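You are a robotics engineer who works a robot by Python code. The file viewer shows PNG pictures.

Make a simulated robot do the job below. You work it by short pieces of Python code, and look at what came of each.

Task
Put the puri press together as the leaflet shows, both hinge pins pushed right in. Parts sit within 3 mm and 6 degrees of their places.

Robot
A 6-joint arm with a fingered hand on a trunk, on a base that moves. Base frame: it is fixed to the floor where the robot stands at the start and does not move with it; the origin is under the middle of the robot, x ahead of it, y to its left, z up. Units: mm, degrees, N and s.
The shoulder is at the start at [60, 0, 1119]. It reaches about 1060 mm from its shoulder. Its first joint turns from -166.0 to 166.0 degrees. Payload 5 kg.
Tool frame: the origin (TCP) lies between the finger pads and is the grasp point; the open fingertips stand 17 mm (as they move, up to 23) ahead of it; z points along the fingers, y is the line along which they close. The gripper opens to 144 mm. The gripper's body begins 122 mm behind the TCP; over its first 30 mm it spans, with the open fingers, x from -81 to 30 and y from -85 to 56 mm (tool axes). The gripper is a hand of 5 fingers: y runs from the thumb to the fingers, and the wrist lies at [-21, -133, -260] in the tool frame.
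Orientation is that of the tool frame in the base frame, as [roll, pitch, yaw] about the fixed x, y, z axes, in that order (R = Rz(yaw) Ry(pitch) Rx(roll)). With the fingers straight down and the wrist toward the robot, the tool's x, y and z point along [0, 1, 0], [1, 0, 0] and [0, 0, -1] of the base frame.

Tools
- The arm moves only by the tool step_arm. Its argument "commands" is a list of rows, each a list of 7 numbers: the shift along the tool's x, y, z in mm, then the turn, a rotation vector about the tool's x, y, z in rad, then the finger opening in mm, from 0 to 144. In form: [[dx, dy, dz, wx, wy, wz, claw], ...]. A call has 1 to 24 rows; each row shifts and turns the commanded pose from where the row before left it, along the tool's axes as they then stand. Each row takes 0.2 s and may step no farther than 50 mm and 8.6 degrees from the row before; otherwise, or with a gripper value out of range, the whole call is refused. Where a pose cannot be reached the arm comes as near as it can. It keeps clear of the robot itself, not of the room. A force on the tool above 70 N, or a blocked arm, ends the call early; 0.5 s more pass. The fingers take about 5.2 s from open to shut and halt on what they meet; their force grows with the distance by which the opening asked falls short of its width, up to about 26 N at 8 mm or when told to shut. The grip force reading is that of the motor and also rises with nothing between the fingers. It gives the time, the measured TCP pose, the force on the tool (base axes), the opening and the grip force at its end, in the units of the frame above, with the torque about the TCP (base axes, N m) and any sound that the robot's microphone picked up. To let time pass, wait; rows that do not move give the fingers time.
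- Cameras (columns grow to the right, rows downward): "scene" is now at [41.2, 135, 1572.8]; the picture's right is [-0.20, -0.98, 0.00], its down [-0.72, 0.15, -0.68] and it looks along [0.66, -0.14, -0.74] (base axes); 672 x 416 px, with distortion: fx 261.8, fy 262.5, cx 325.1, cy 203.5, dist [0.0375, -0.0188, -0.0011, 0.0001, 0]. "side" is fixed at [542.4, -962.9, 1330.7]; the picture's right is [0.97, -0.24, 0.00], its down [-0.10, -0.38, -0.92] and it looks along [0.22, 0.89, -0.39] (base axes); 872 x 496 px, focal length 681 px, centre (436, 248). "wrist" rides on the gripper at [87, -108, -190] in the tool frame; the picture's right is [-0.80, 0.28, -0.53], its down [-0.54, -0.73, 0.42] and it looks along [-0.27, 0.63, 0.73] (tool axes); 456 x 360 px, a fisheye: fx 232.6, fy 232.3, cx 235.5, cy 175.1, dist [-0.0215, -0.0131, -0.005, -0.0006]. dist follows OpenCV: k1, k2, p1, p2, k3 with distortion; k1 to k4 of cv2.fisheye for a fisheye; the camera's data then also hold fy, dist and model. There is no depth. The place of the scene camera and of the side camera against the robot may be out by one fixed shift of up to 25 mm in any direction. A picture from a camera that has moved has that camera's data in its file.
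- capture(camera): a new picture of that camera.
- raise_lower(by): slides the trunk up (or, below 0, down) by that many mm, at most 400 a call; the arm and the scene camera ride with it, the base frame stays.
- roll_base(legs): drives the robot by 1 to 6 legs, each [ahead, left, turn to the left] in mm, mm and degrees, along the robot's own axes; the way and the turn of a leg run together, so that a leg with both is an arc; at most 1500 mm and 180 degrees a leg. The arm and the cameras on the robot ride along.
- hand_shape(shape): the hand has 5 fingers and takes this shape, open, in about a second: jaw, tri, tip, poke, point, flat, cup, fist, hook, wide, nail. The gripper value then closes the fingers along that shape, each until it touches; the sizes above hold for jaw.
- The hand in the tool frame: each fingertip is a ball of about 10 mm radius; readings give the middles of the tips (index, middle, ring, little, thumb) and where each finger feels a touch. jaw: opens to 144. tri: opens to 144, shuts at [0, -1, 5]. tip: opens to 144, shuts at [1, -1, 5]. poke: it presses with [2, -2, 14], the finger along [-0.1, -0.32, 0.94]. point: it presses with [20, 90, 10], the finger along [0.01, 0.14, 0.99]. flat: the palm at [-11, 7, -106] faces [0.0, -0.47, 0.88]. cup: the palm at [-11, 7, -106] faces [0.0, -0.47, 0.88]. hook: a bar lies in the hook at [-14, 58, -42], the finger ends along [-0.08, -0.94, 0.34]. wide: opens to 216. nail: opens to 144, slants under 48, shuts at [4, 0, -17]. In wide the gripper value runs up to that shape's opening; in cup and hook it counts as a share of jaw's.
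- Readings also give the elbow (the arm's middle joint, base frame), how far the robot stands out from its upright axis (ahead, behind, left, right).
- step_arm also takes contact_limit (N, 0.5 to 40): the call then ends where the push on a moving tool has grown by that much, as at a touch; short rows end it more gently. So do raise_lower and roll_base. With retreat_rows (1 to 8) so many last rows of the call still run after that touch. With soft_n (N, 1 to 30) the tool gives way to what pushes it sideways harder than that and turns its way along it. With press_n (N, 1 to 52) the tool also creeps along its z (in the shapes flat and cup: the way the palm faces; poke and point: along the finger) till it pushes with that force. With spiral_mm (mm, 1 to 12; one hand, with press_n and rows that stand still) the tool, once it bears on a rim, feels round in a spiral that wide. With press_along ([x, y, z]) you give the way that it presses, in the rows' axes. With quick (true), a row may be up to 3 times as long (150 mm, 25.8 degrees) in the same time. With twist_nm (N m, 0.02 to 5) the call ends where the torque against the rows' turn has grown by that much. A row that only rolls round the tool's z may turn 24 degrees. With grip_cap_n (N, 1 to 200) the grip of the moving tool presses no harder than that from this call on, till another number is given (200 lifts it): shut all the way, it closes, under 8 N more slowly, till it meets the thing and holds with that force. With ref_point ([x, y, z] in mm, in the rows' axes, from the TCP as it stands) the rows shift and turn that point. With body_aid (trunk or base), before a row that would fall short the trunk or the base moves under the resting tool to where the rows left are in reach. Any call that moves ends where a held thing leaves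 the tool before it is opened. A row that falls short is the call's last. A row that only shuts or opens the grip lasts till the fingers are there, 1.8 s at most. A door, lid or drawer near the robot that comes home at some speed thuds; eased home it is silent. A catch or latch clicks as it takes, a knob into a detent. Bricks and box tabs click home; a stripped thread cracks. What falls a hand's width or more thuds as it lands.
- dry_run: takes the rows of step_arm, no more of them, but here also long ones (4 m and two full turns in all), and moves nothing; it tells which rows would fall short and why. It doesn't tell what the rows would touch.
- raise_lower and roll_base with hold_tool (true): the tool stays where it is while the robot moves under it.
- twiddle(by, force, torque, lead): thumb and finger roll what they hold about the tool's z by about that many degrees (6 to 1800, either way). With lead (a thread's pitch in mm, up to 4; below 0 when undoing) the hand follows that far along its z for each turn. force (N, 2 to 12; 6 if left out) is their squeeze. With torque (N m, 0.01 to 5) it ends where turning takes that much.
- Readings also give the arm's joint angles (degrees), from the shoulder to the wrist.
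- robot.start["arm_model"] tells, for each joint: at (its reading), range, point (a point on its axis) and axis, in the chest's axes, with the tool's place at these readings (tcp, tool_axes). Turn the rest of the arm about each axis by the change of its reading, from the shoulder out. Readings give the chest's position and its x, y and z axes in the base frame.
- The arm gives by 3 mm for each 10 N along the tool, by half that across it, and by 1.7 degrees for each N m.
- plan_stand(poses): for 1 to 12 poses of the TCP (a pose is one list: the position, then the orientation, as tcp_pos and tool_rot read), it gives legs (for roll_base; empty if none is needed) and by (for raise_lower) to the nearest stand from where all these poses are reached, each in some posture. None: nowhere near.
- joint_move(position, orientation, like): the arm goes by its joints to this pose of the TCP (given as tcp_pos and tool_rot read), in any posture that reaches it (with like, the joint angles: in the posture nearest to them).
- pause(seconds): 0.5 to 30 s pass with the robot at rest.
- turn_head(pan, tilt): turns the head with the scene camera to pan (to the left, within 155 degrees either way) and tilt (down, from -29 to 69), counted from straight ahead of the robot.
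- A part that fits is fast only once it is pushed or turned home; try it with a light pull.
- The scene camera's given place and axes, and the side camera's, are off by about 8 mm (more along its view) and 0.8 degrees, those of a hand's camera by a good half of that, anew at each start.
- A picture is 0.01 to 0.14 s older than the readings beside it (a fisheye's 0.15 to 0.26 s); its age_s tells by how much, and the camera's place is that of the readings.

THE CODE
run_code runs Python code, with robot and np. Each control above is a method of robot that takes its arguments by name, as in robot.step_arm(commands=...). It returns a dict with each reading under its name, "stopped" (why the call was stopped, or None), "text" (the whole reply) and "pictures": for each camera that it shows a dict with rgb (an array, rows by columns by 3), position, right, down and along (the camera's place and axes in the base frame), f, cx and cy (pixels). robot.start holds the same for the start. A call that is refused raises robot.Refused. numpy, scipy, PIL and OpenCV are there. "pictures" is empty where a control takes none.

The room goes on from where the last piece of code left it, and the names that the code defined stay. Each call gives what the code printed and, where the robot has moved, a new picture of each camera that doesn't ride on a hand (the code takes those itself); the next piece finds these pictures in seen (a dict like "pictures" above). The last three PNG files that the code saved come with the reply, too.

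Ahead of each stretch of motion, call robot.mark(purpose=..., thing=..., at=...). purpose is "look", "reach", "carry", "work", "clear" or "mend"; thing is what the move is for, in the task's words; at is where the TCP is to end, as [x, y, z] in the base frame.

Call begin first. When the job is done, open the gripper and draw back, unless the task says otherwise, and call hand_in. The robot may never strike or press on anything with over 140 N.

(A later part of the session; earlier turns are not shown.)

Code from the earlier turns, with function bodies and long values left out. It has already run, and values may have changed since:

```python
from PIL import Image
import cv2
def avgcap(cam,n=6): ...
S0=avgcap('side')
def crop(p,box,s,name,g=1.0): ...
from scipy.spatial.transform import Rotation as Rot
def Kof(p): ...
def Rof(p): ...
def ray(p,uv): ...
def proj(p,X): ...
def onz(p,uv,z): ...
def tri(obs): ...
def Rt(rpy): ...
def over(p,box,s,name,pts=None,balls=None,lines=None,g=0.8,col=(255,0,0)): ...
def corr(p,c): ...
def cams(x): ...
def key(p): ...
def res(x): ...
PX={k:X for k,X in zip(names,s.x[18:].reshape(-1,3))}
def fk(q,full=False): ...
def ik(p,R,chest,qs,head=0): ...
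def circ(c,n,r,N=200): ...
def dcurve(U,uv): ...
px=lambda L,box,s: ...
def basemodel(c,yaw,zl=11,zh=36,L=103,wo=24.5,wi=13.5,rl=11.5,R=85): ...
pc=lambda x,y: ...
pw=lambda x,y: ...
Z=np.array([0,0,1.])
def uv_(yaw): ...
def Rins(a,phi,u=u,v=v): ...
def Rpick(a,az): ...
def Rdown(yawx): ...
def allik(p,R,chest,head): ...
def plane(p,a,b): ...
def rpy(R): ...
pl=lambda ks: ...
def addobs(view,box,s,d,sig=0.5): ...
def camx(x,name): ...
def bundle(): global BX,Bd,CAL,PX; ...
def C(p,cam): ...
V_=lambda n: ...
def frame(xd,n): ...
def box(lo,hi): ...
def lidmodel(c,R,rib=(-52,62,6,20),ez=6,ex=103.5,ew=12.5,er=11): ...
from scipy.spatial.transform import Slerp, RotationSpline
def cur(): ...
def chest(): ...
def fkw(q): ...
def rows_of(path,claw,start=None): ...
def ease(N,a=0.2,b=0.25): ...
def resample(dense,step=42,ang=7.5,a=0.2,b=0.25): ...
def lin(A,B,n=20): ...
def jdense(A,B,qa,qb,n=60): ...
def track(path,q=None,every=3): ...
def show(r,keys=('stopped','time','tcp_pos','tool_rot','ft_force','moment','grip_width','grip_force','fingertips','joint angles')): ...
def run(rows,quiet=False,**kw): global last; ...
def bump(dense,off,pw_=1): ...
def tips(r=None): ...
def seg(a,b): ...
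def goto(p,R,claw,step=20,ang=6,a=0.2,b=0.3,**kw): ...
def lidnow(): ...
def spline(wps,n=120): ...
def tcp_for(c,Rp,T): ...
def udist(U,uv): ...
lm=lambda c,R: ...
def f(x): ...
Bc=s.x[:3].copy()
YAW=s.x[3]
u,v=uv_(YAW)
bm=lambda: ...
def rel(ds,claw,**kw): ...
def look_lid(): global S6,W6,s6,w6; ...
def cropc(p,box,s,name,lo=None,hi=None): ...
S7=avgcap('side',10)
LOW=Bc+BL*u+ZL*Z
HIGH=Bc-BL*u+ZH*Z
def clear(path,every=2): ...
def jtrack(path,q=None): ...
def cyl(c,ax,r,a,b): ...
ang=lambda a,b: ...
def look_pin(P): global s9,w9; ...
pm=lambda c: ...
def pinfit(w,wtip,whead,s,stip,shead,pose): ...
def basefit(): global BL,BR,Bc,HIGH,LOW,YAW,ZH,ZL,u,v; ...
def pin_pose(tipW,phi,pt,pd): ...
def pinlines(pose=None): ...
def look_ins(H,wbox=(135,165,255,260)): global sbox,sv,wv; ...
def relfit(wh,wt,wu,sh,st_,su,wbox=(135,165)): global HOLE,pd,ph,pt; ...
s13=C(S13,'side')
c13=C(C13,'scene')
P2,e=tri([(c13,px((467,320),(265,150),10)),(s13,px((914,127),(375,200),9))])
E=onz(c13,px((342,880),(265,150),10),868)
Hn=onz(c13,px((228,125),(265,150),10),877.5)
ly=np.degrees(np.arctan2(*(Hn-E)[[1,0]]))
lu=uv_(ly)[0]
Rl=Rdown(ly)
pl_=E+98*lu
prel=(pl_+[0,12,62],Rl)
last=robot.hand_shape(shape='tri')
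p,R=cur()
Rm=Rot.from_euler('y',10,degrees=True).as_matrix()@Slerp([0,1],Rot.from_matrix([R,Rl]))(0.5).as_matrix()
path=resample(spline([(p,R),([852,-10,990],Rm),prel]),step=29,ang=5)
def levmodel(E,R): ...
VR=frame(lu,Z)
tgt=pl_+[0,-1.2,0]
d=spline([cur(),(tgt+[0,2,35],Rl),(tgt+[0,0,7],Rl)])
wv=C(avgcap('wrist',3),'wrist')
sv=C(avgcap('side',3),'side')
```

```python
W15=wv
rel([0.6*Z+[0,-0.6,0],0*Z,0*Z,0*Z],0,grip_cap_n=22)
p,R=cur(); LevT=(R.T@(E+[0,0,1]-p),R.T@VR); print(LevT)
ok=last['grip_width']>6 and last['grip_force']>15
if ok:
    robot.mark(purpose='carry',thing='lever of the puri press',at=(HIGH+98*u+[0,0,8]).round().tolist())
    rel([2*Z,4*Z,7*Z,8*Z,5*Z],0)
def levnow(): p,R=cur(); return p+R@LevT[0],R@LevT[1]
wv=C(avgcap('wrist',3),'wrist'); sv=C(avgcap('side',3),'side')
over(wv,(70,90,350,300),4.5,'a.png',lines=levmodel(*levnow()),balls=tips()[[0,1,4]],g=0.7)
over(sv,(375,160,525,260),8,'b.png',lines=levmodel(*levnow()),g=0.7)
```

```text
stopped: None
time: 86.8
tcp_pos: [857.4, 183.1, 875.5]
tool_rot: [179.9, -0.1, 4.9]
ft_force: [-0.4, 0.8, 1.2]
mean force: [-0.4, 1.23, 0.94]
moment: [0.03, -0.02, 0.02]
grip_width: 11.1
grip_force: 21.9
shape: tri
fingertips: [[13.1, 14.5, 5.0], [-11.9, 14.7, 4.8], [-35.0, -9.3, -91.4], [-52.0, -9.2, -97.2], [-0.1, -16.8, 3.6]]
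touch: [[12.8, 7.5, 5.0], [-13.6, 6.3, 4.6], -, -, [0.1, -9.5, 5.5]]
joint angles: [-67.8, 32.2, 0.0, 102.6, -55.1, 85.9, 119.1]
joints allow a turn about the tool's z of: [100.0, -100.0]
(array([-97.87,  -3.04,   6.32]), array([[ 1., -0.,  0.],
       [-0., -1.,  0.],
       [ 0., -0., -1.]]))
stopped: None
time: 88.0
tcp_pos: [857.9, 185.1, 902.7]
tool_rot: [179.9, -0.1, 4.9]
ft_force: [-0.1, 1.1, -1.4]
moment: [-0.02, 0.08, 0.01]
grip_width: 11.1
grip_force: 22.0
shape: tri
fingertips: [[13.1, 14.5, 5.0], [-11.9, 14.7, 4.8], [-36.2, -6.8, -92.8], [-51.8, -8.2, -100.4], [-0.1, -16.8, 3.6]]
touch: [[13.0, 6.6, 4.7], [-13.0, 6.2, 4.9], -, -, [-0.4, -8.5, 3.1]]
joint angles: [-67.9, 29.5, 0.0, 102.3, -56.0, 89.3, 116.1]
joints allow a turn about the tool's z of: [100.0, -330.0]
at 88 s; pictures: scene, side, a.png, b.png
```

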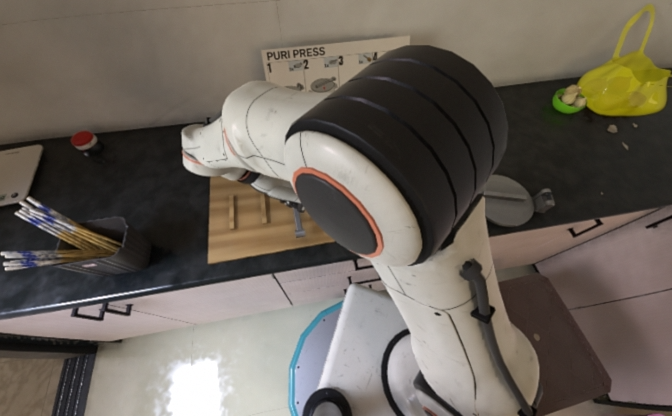

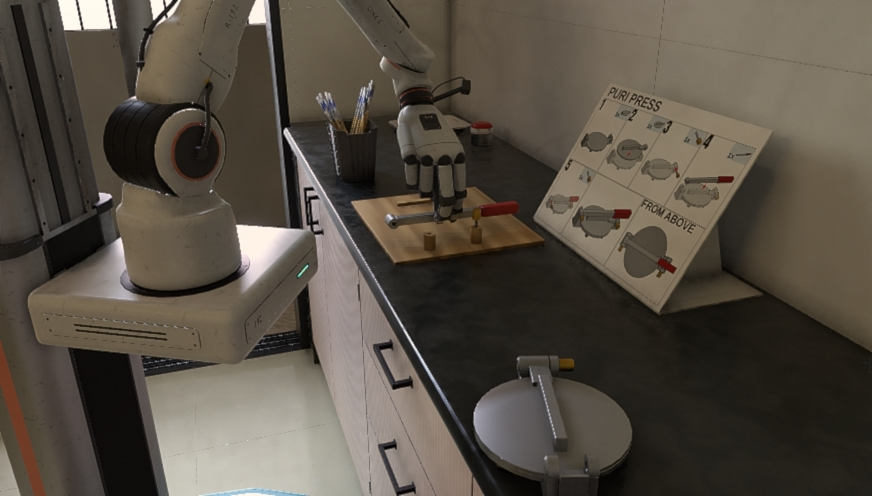

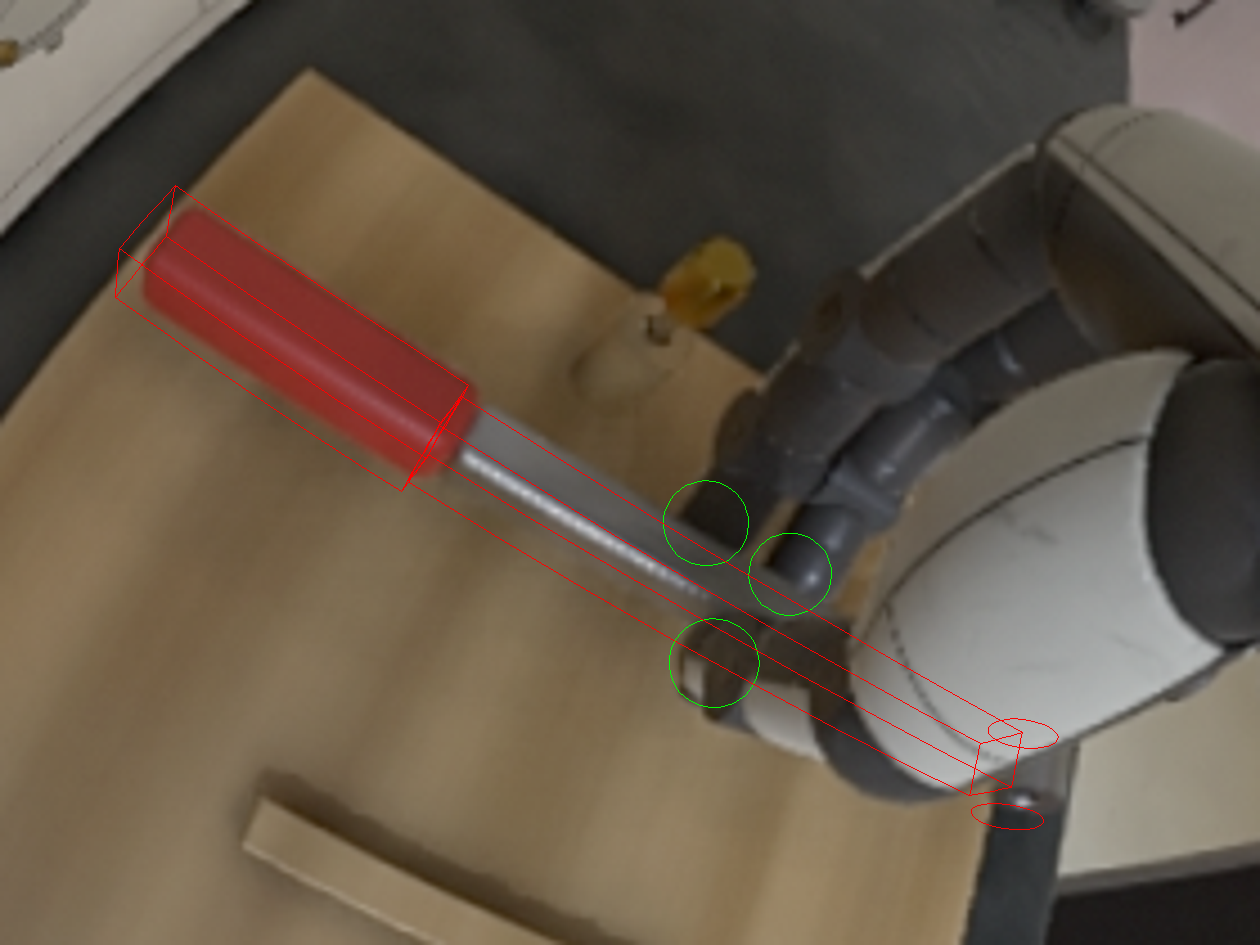

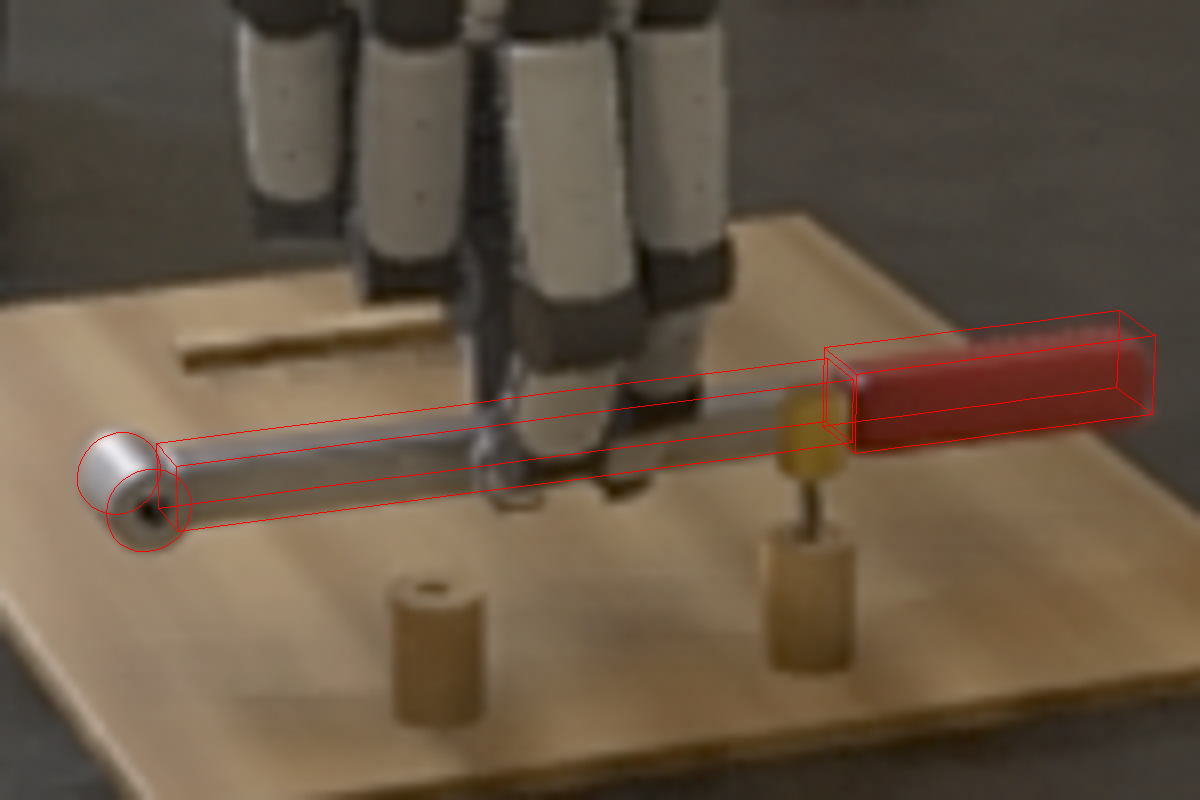

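```python
def shift(A,B,box):
    a=cv2.cvtColor(A['rgb'],cv2.COLOR_RGB2GRAY).astype(np.float32); b=cv2.cvtColor(B['rgb'],cv2.COLOR_RGB2GRAY).astype(np.float32)
    M=np.float32([[1,0,box[0]],[0,1,box[1]]])
    _,M=cv2.findTransformECC(a[box[1]:box[3],box[0]:box[2]].copy(),b,M,cv2.MOTION_TRANSLATION,(3,100,1e-5),None,1); return M[:,2]-box[:2]
S16=avgcap('side',8); dl=shift(S7,S16,(512,350,554,378)); dh=shift(S7,S16,(538,456,603,492)); print(dl,dh)
s0=C(S0,'side'); LOW2=LOW+v*dl[0]*np.linalg.norm(LOW-s0['position'])/700; HIGH2=HIGH+v*dh[0]*np.linalg.norm(HIGH-s0['position'])/720
Bc0,YAW0=Bc.copy(),YAW
Bc[:2]=((LOW2+HIGH2)/2)[:2]; YAW=np.degrees(np.arctan2(*(LOW2-HIGH2)[[1,0]])); u,v=uv_(YAW); BR=frame(u,Z); LOW,HIGH=LOW2,HIGH2; print(Bc,YAW,HIGH)
LevT=(np.array([-98.5,-1.0,6.5]),LevT[1]@Rot.from_euler('y',0.7,degrees=True).as_matrix())
pe,Re=tcp_for(HIGH+27*Z+2*u,BR,LevT); print(pe,rpy(Re))
p,R=cur(); sl=Slerp([0,1],Rot.from_matrix([R,Re])); ty=lambda a:Rot.from_euler('y',a,degrees=True).as_matrix()
wps=[(p,R),([858,180,952],sl(0.02).as_matrix()),([857,100,975],ty(2)@sl(0.17).as_matrix()),([845,-150,972],ty(7)@sl(0.62).as_matrix()),(pe,Re)]
path=resample(spline(wps),step=35,ang=5,a=0.15,b=0.25); Q,em=jtrack(path); print(len(path),Q[-1].round(),np.abs(np.diff(Q,axis=0)).max(0).round(),Q[:,5].min().round(),em); print(np.array([x[0] for x in path[:7]]))
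t=robot.dry_run(commands=rows_of(path,0)[:24])['text']; print(t)
if t.startswith('every') and em<1:
    run(rows_of(path,0))
def look_lev():
    global wv,sv,cv_
    wv=C(avgcap('wrist'),'wrist'); sv=C(avgcap('side'),'side'); cv_=C(avgcap('scene'),'scene')
    a=over(sv,(520,396,620,496),8,'a.png',lines=levmodel(*levnow())+bm(),g=0.55); b=cropc(sv,(520,396,620,496),8,'a.png')
    im=Image.new('RGB',(1600,800)); im.paste(a,(0,0)); im.paste(b,(800,0)); im.save('a.png')
    over(wv,(70,100,350,310),4.5,'b.png',lines=levmodel(*levnow())+bm(),g=0.6)
    cropc(wv,(260,245,330,305),16,'c.png',10,110)
    e,R=levnow(); print('eye-high (u,-v,z)',(e-HIGH)@BR,Rot.from_matrix(BR.T@R).as_euler('xyz',degrees=True))
look_lev()
```

```text
[-0.94  0.03] [0.59 0.  ]
[ 824.51 -412.35  871.34] 76.26822225190978 [ 799.91 -513.01  903.53]
[ 825.13 -415.82  938.4 ] [179.90318080298502, -0.7999927737071973, 76.00786300921297]
23 [ 29.  14.   0. 120.  49.  33. -95.] [ 7.  5.  0.  5. 26.  8. 33.] 16.0 2.818510525329804e-12
[[857.94 184.95 912.21]
 [857.98 183.84 930.25]
 [857.99 178.73 954.21]
 [857.71 151.39 967.82]
 [857.26 117.21 974.11]
 [856.69  85.58 974.98]
 [855.59  52.75 974.82]]
every row is in reach
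fingertips at the last pose, as now bent (base frame): [[841.0, -407.0, 931.0], [835.0, -431.0, 930.0], [807.0, -451.0, 1028.0], [802.0, -466.0, 1035.0], [807.0, -412.0, 932.0]]
stopped: None
time: 94.0
tcp_pos: [825.0, -415.1, 935.6]
tool_rot: [179.9, -1.1, 75.8]
ft_force: [-0.3, -0.7, -2.4]
moment: [-0.08, 0.03, 0.0]
grip_width: 11.1
grip_force: 22.2
shape: tri
fingertips: [[13.1, 14.5, 5.0], [-11.9, 14.7, 4.8], [-36.2, -6.8, -92.8], [-51.8, -8.2, -100.4], [-0.1, -16.8, 3.6]]
touch: [[12.7, 7.0, 5.7], [-12.9, 6.9, 4.7], -, -, [-0.8, -9.3, 4.2]]
joint angles: [28.4, 13.5, 0.0, 120.9, 49.7, 32.3, -95.9]
joints allow a turn about the tool's z of: [20.0, -90.0]
eye-high (u,-v,z) [ 2.72  0.66 23.68] [-0.   -0.3  -0.21]
at 94 s; pictures: scene, side, a.png, b.png, c.png
```

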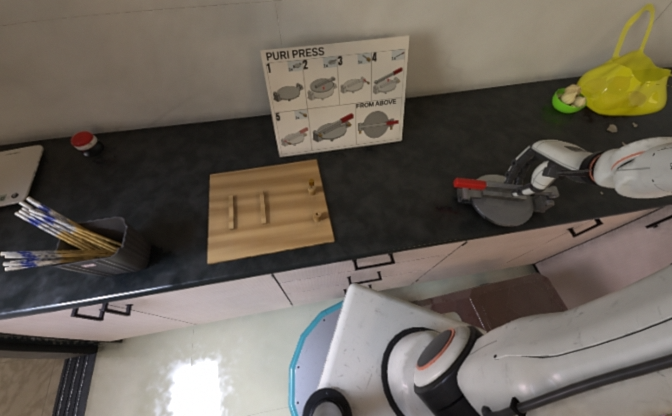

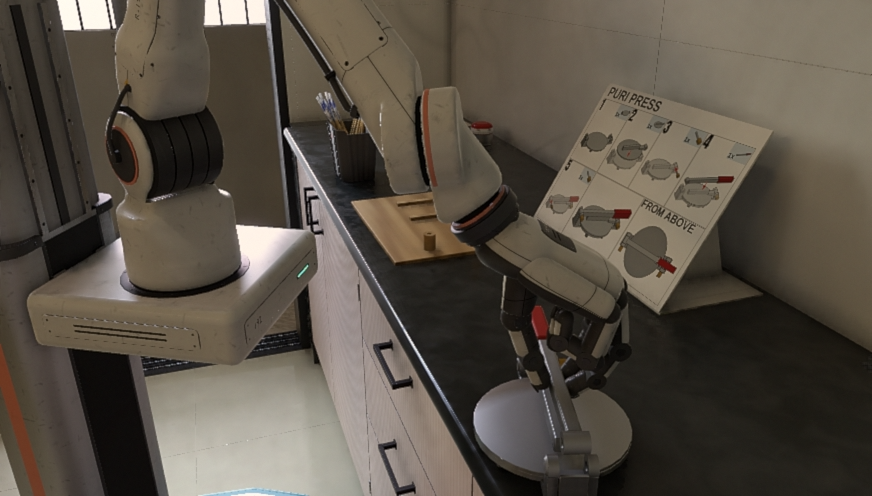

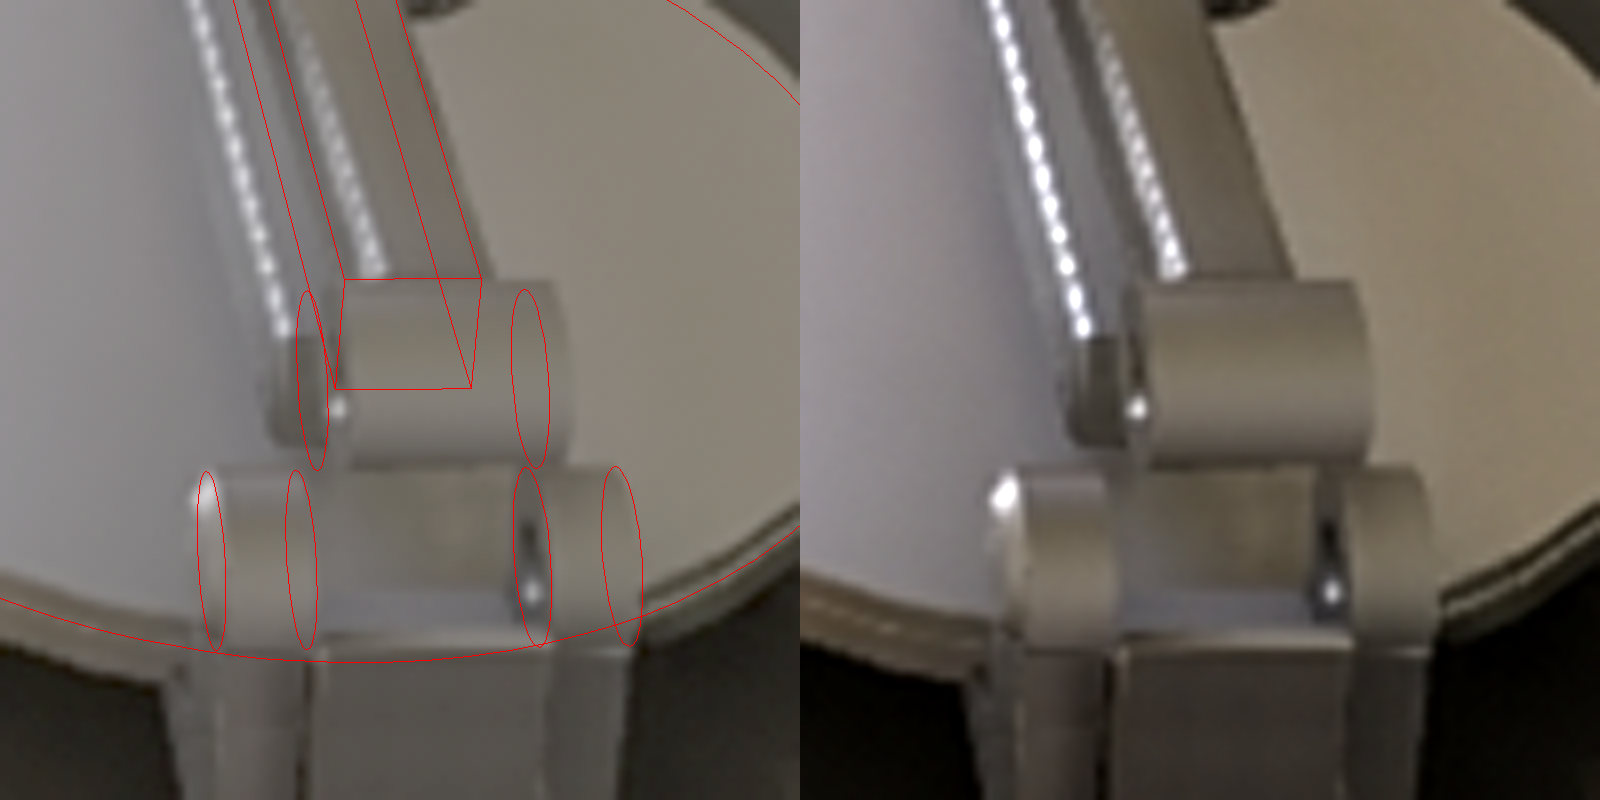

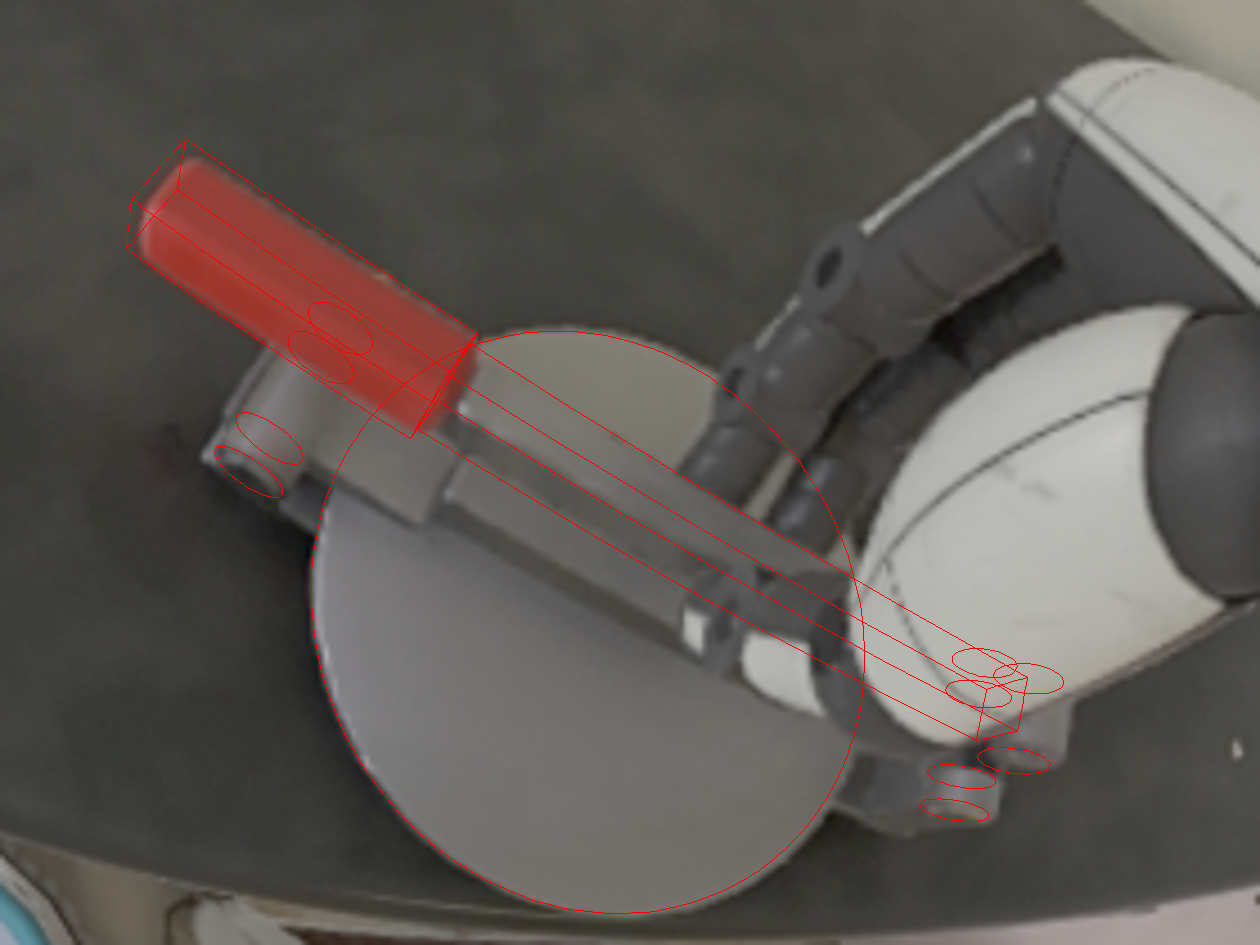

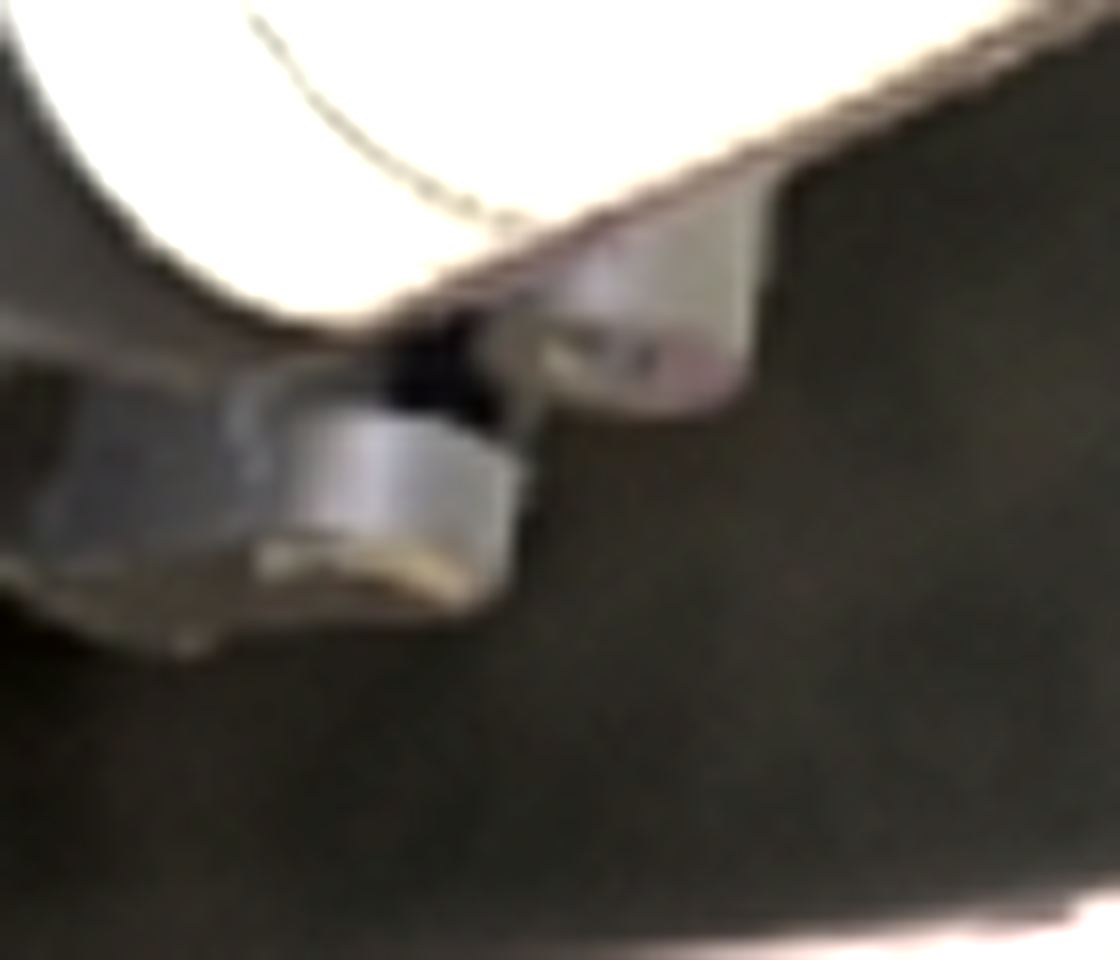

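```python
R=cur()[1]; rv=R.T@np.radians([0,0,-0.3])
run([[*map(float,R.T@(-0.8*v-0.35*u-2*Z)),*map(float,rv/2),0]]*2)
LevT=(LevT[0]+[-1.0,2.0,-2.0],LevT[1]@Rot.from_euler('zy',[0.5,0.5],degrees=True).as_matrix())
look_lev()
```

```text
stopped: None
time: 94.9
tcp_pos: [820.6, -415.6, 930.9]
tool_rot: [179.9, -1.1, 75.8]
ft_force: [0.1, 0.8, -2.2]
moment: [-0.04, 0.02, -0.01]
grip_width: 11.1
grip_force: 22.3
shape: tri
fingertips: [[13.1, 14.5, 5.0], [-11.9, 14.7, 4.8], [-36.2, -6.8, -92.8], [-51.8, -8.2, -100.4], [-0.1, -16.8, 3.6]]
touch: [[13.0, 6.9, 4.4], [-13.5, 6.8, 5.0], -, -, [0.1, -8.1, 4.6]]
joint angles: [28.7, 13.7, 0.0, 121.2, 50.6, 32.2, -97.0]
joints allow a turn about the tool's z of: [20.0, -90.0]
eye-high (u,-v,z) [ 0.14  2.83 20.97] [-0.    0.2   0.29]
at 95 s; pictures: scene, side, a.png, b.png, c.png
```

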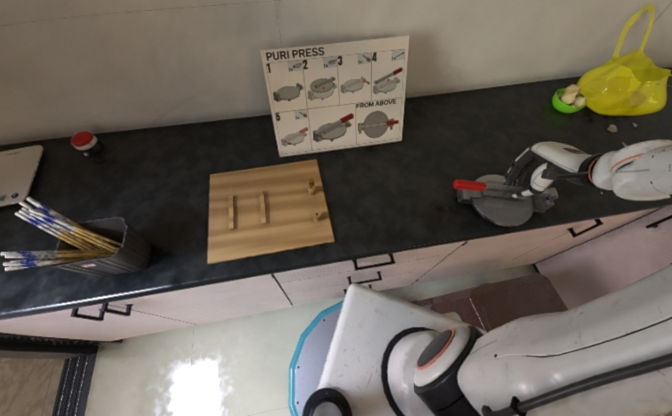

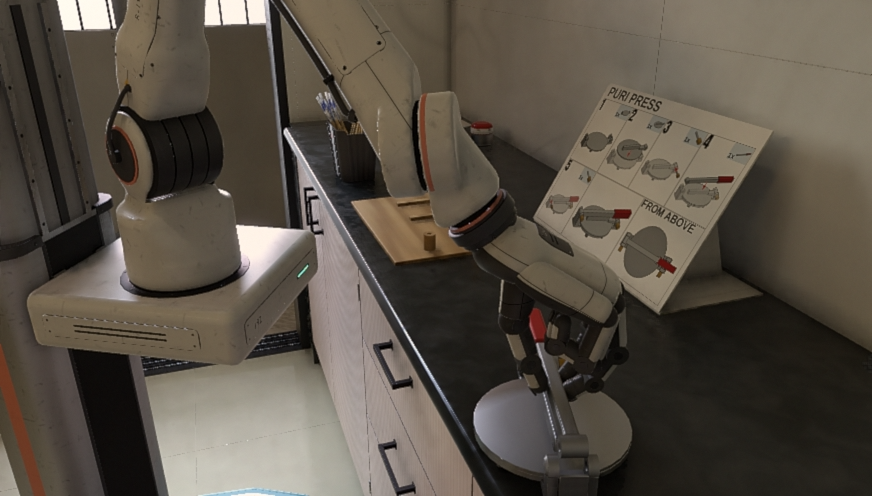

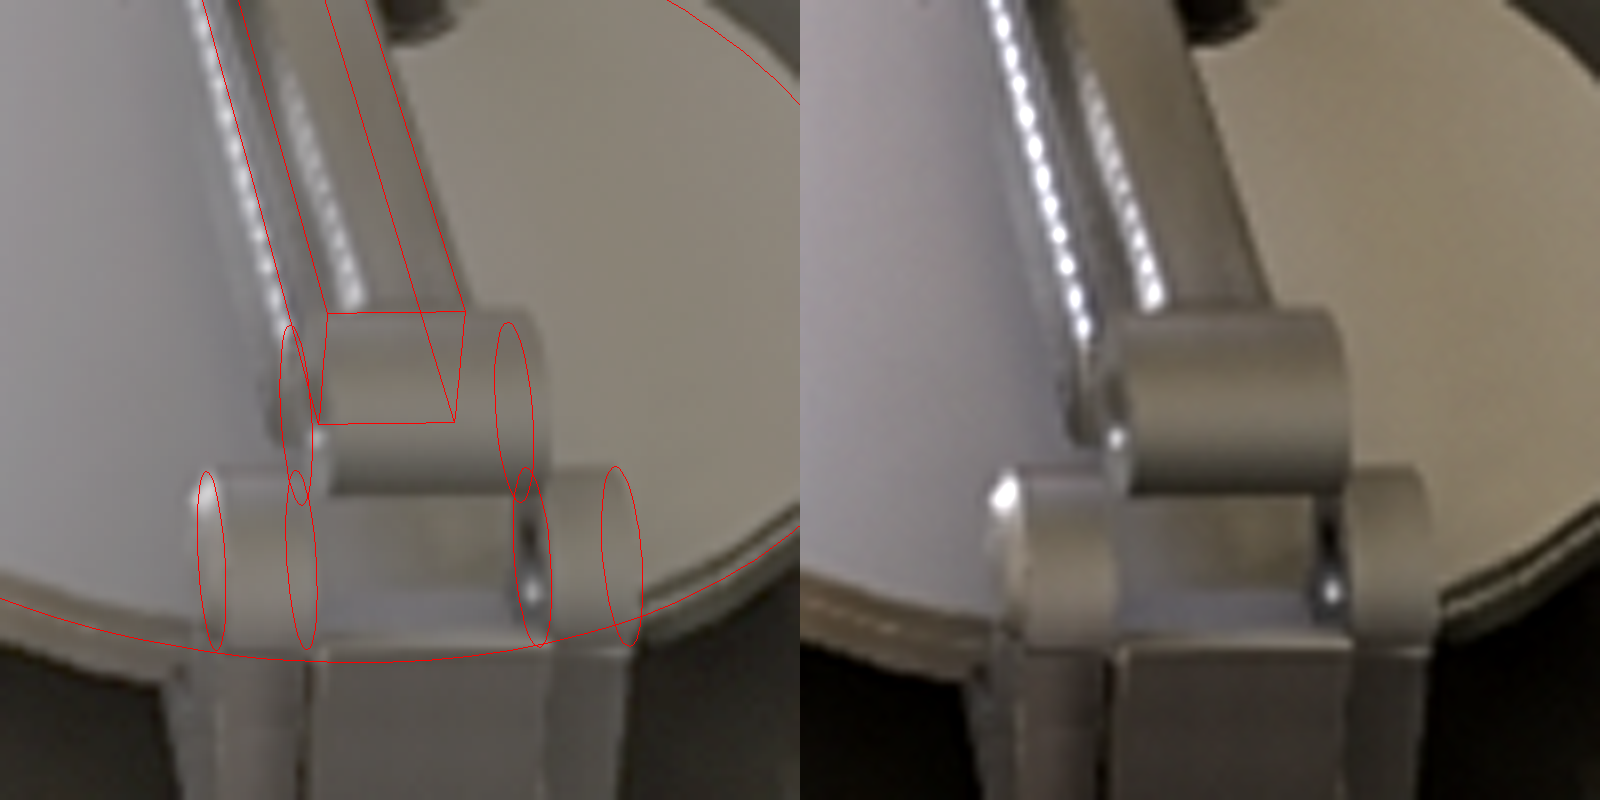

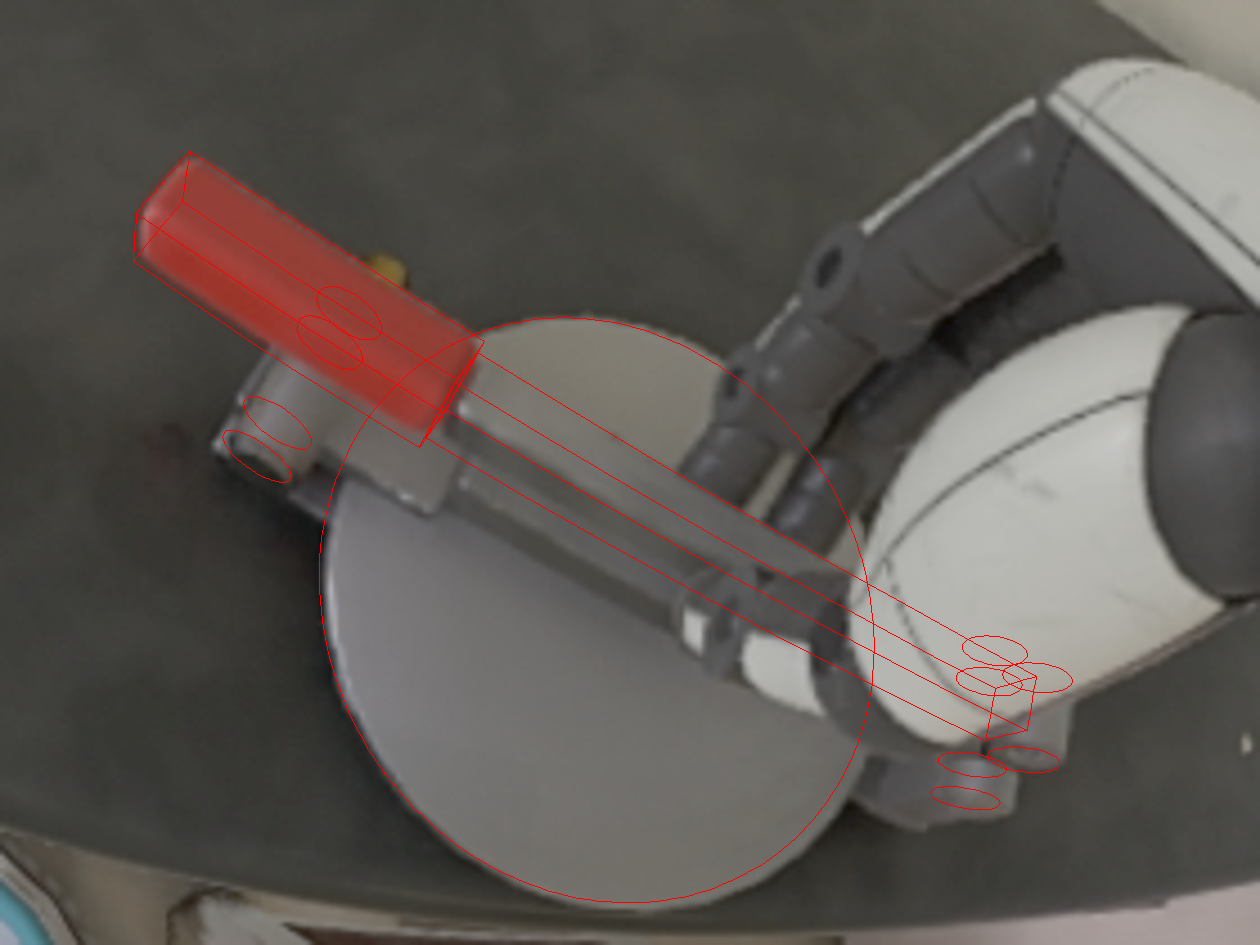

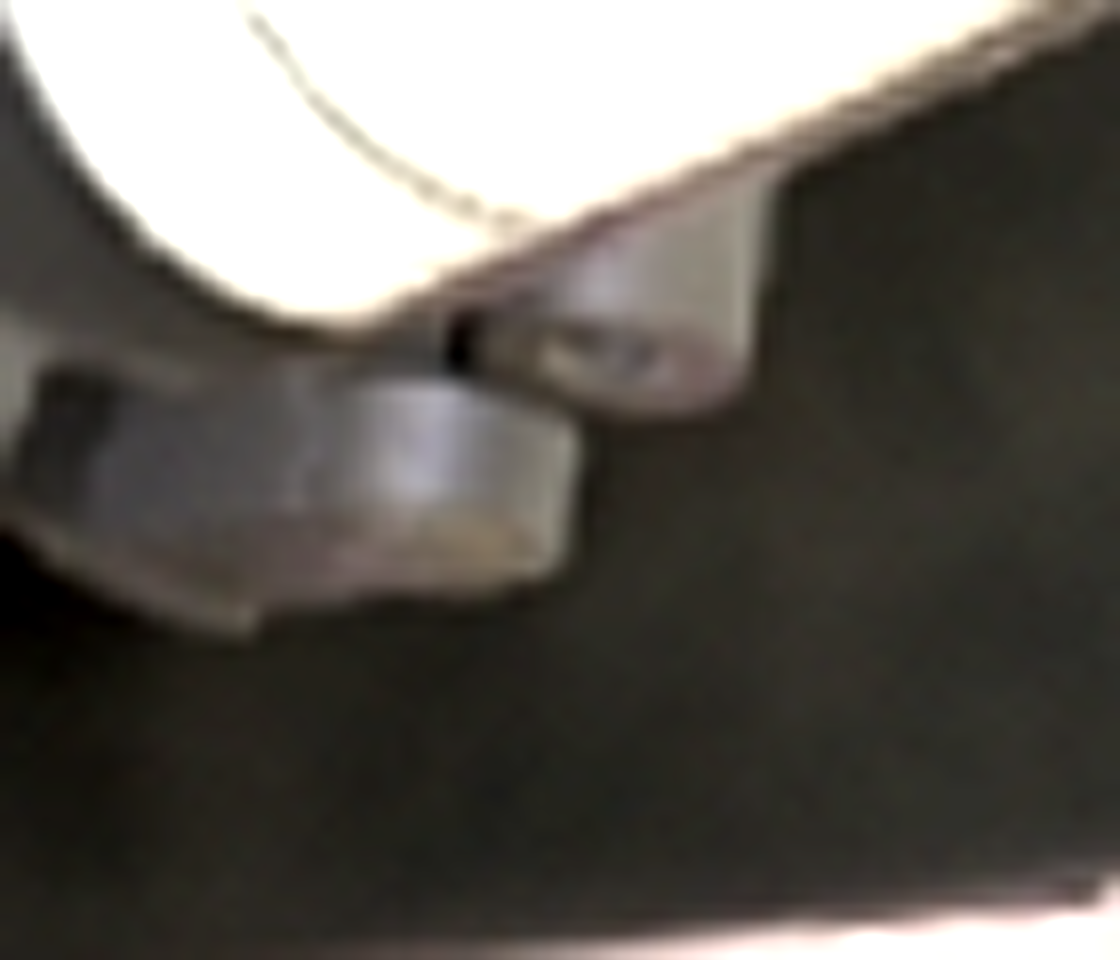

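```python
Xe,e1=tri([(wv,px((610,362),(260,245),16)),(sv,px((315,400),(520,396),8))]); Xc,e2=tri([(wv,px((438,557),(260,245),16)),(sv,px((203,558),(520,396),8))])
print((Xe-Xc)@BR,e1,e2,(Xc-HIGH)@BR)
for d in(u,v,Z): print((proj(wv,Xe+d)-proj(wv,Xe))*16,(proj(sv,Xe+d)-proj(sv,Xe))*8)
over(cv_,(515,175,570,220),20,'a.png',lines=levmodel(*levnow())[:2]+bm(),g=0.6)
```

```text
[  3.76 -12.46  19.49] [array([ 0.1, -0.3]), array([-0.5,  0.2])] [array([ 0.1, -0.4]), array([-0.5,  0.2])] [-3.13 26.11  2.94]
[-8.83 -4.24] [-1.51 -5.72]
[  2.15 -11.87] [ 8.67 -0.1 ]
[ 9.41 -2.11] [ 0.55 -6.99]
at 95 s; pictures: a.png
```

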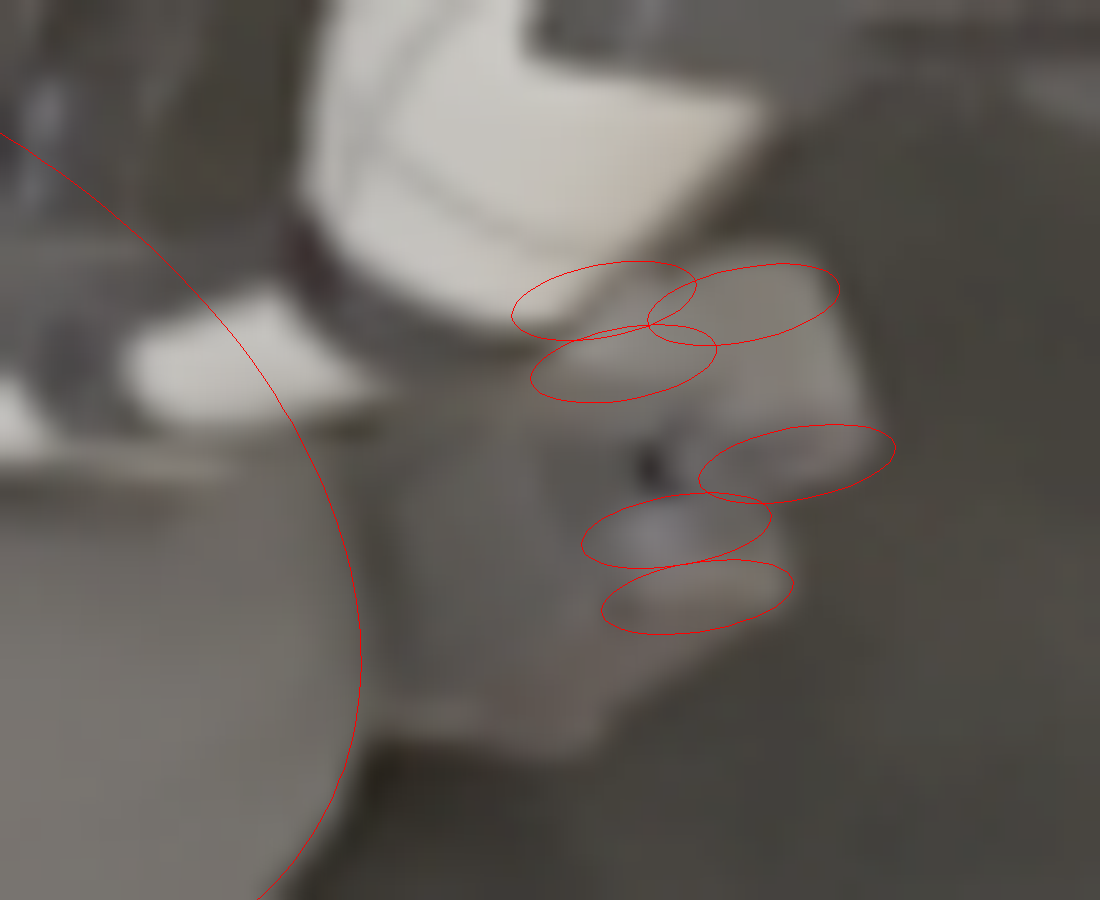

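```python
rel([0.5*v-0.5*Z,0.1*v-1.5*Z]+[-1.8*Z-0.3*u]*7,0,contact_limit=2.5)
look_lev()
```

```text
stopped: None
time: 97.1
tcp_pos: [823.3, -418.7, 915.4]
tool_rot: [179.9, -1.1, 75.8]
ft_force: [0.2, 0.7, -2.3]
moment: [-0.07, 0.02, 0.0]
grip_width: 10.6
grip_force: 21.8
shape: tri
fingertips: [[13.1, 14.5, 5.0], [-12.4, 14.1, 4.8], [-34.0, -5.8, -93.4], [-51.8, -8.2, -100.4], [-0.1, -16.8, 3.6]]
touch: [[11.6, 6.7, 5.6], [-12.8, 6.6, 5.6], -, -, [-1.0, -9.2, 4.5]]
joint angles: [28.9, 15.7, 0.0, 121.1, 53.8, 31.3, -100.3]
joints allow a turn about the tool's z of: [20.0, -90.0]
eye-high (u,-v,z) [-2.23 -0.53  5.47] [-0.    0.2   0.29]
at 97 s; pictures: scene, side, a.png, b.png, c.png
```

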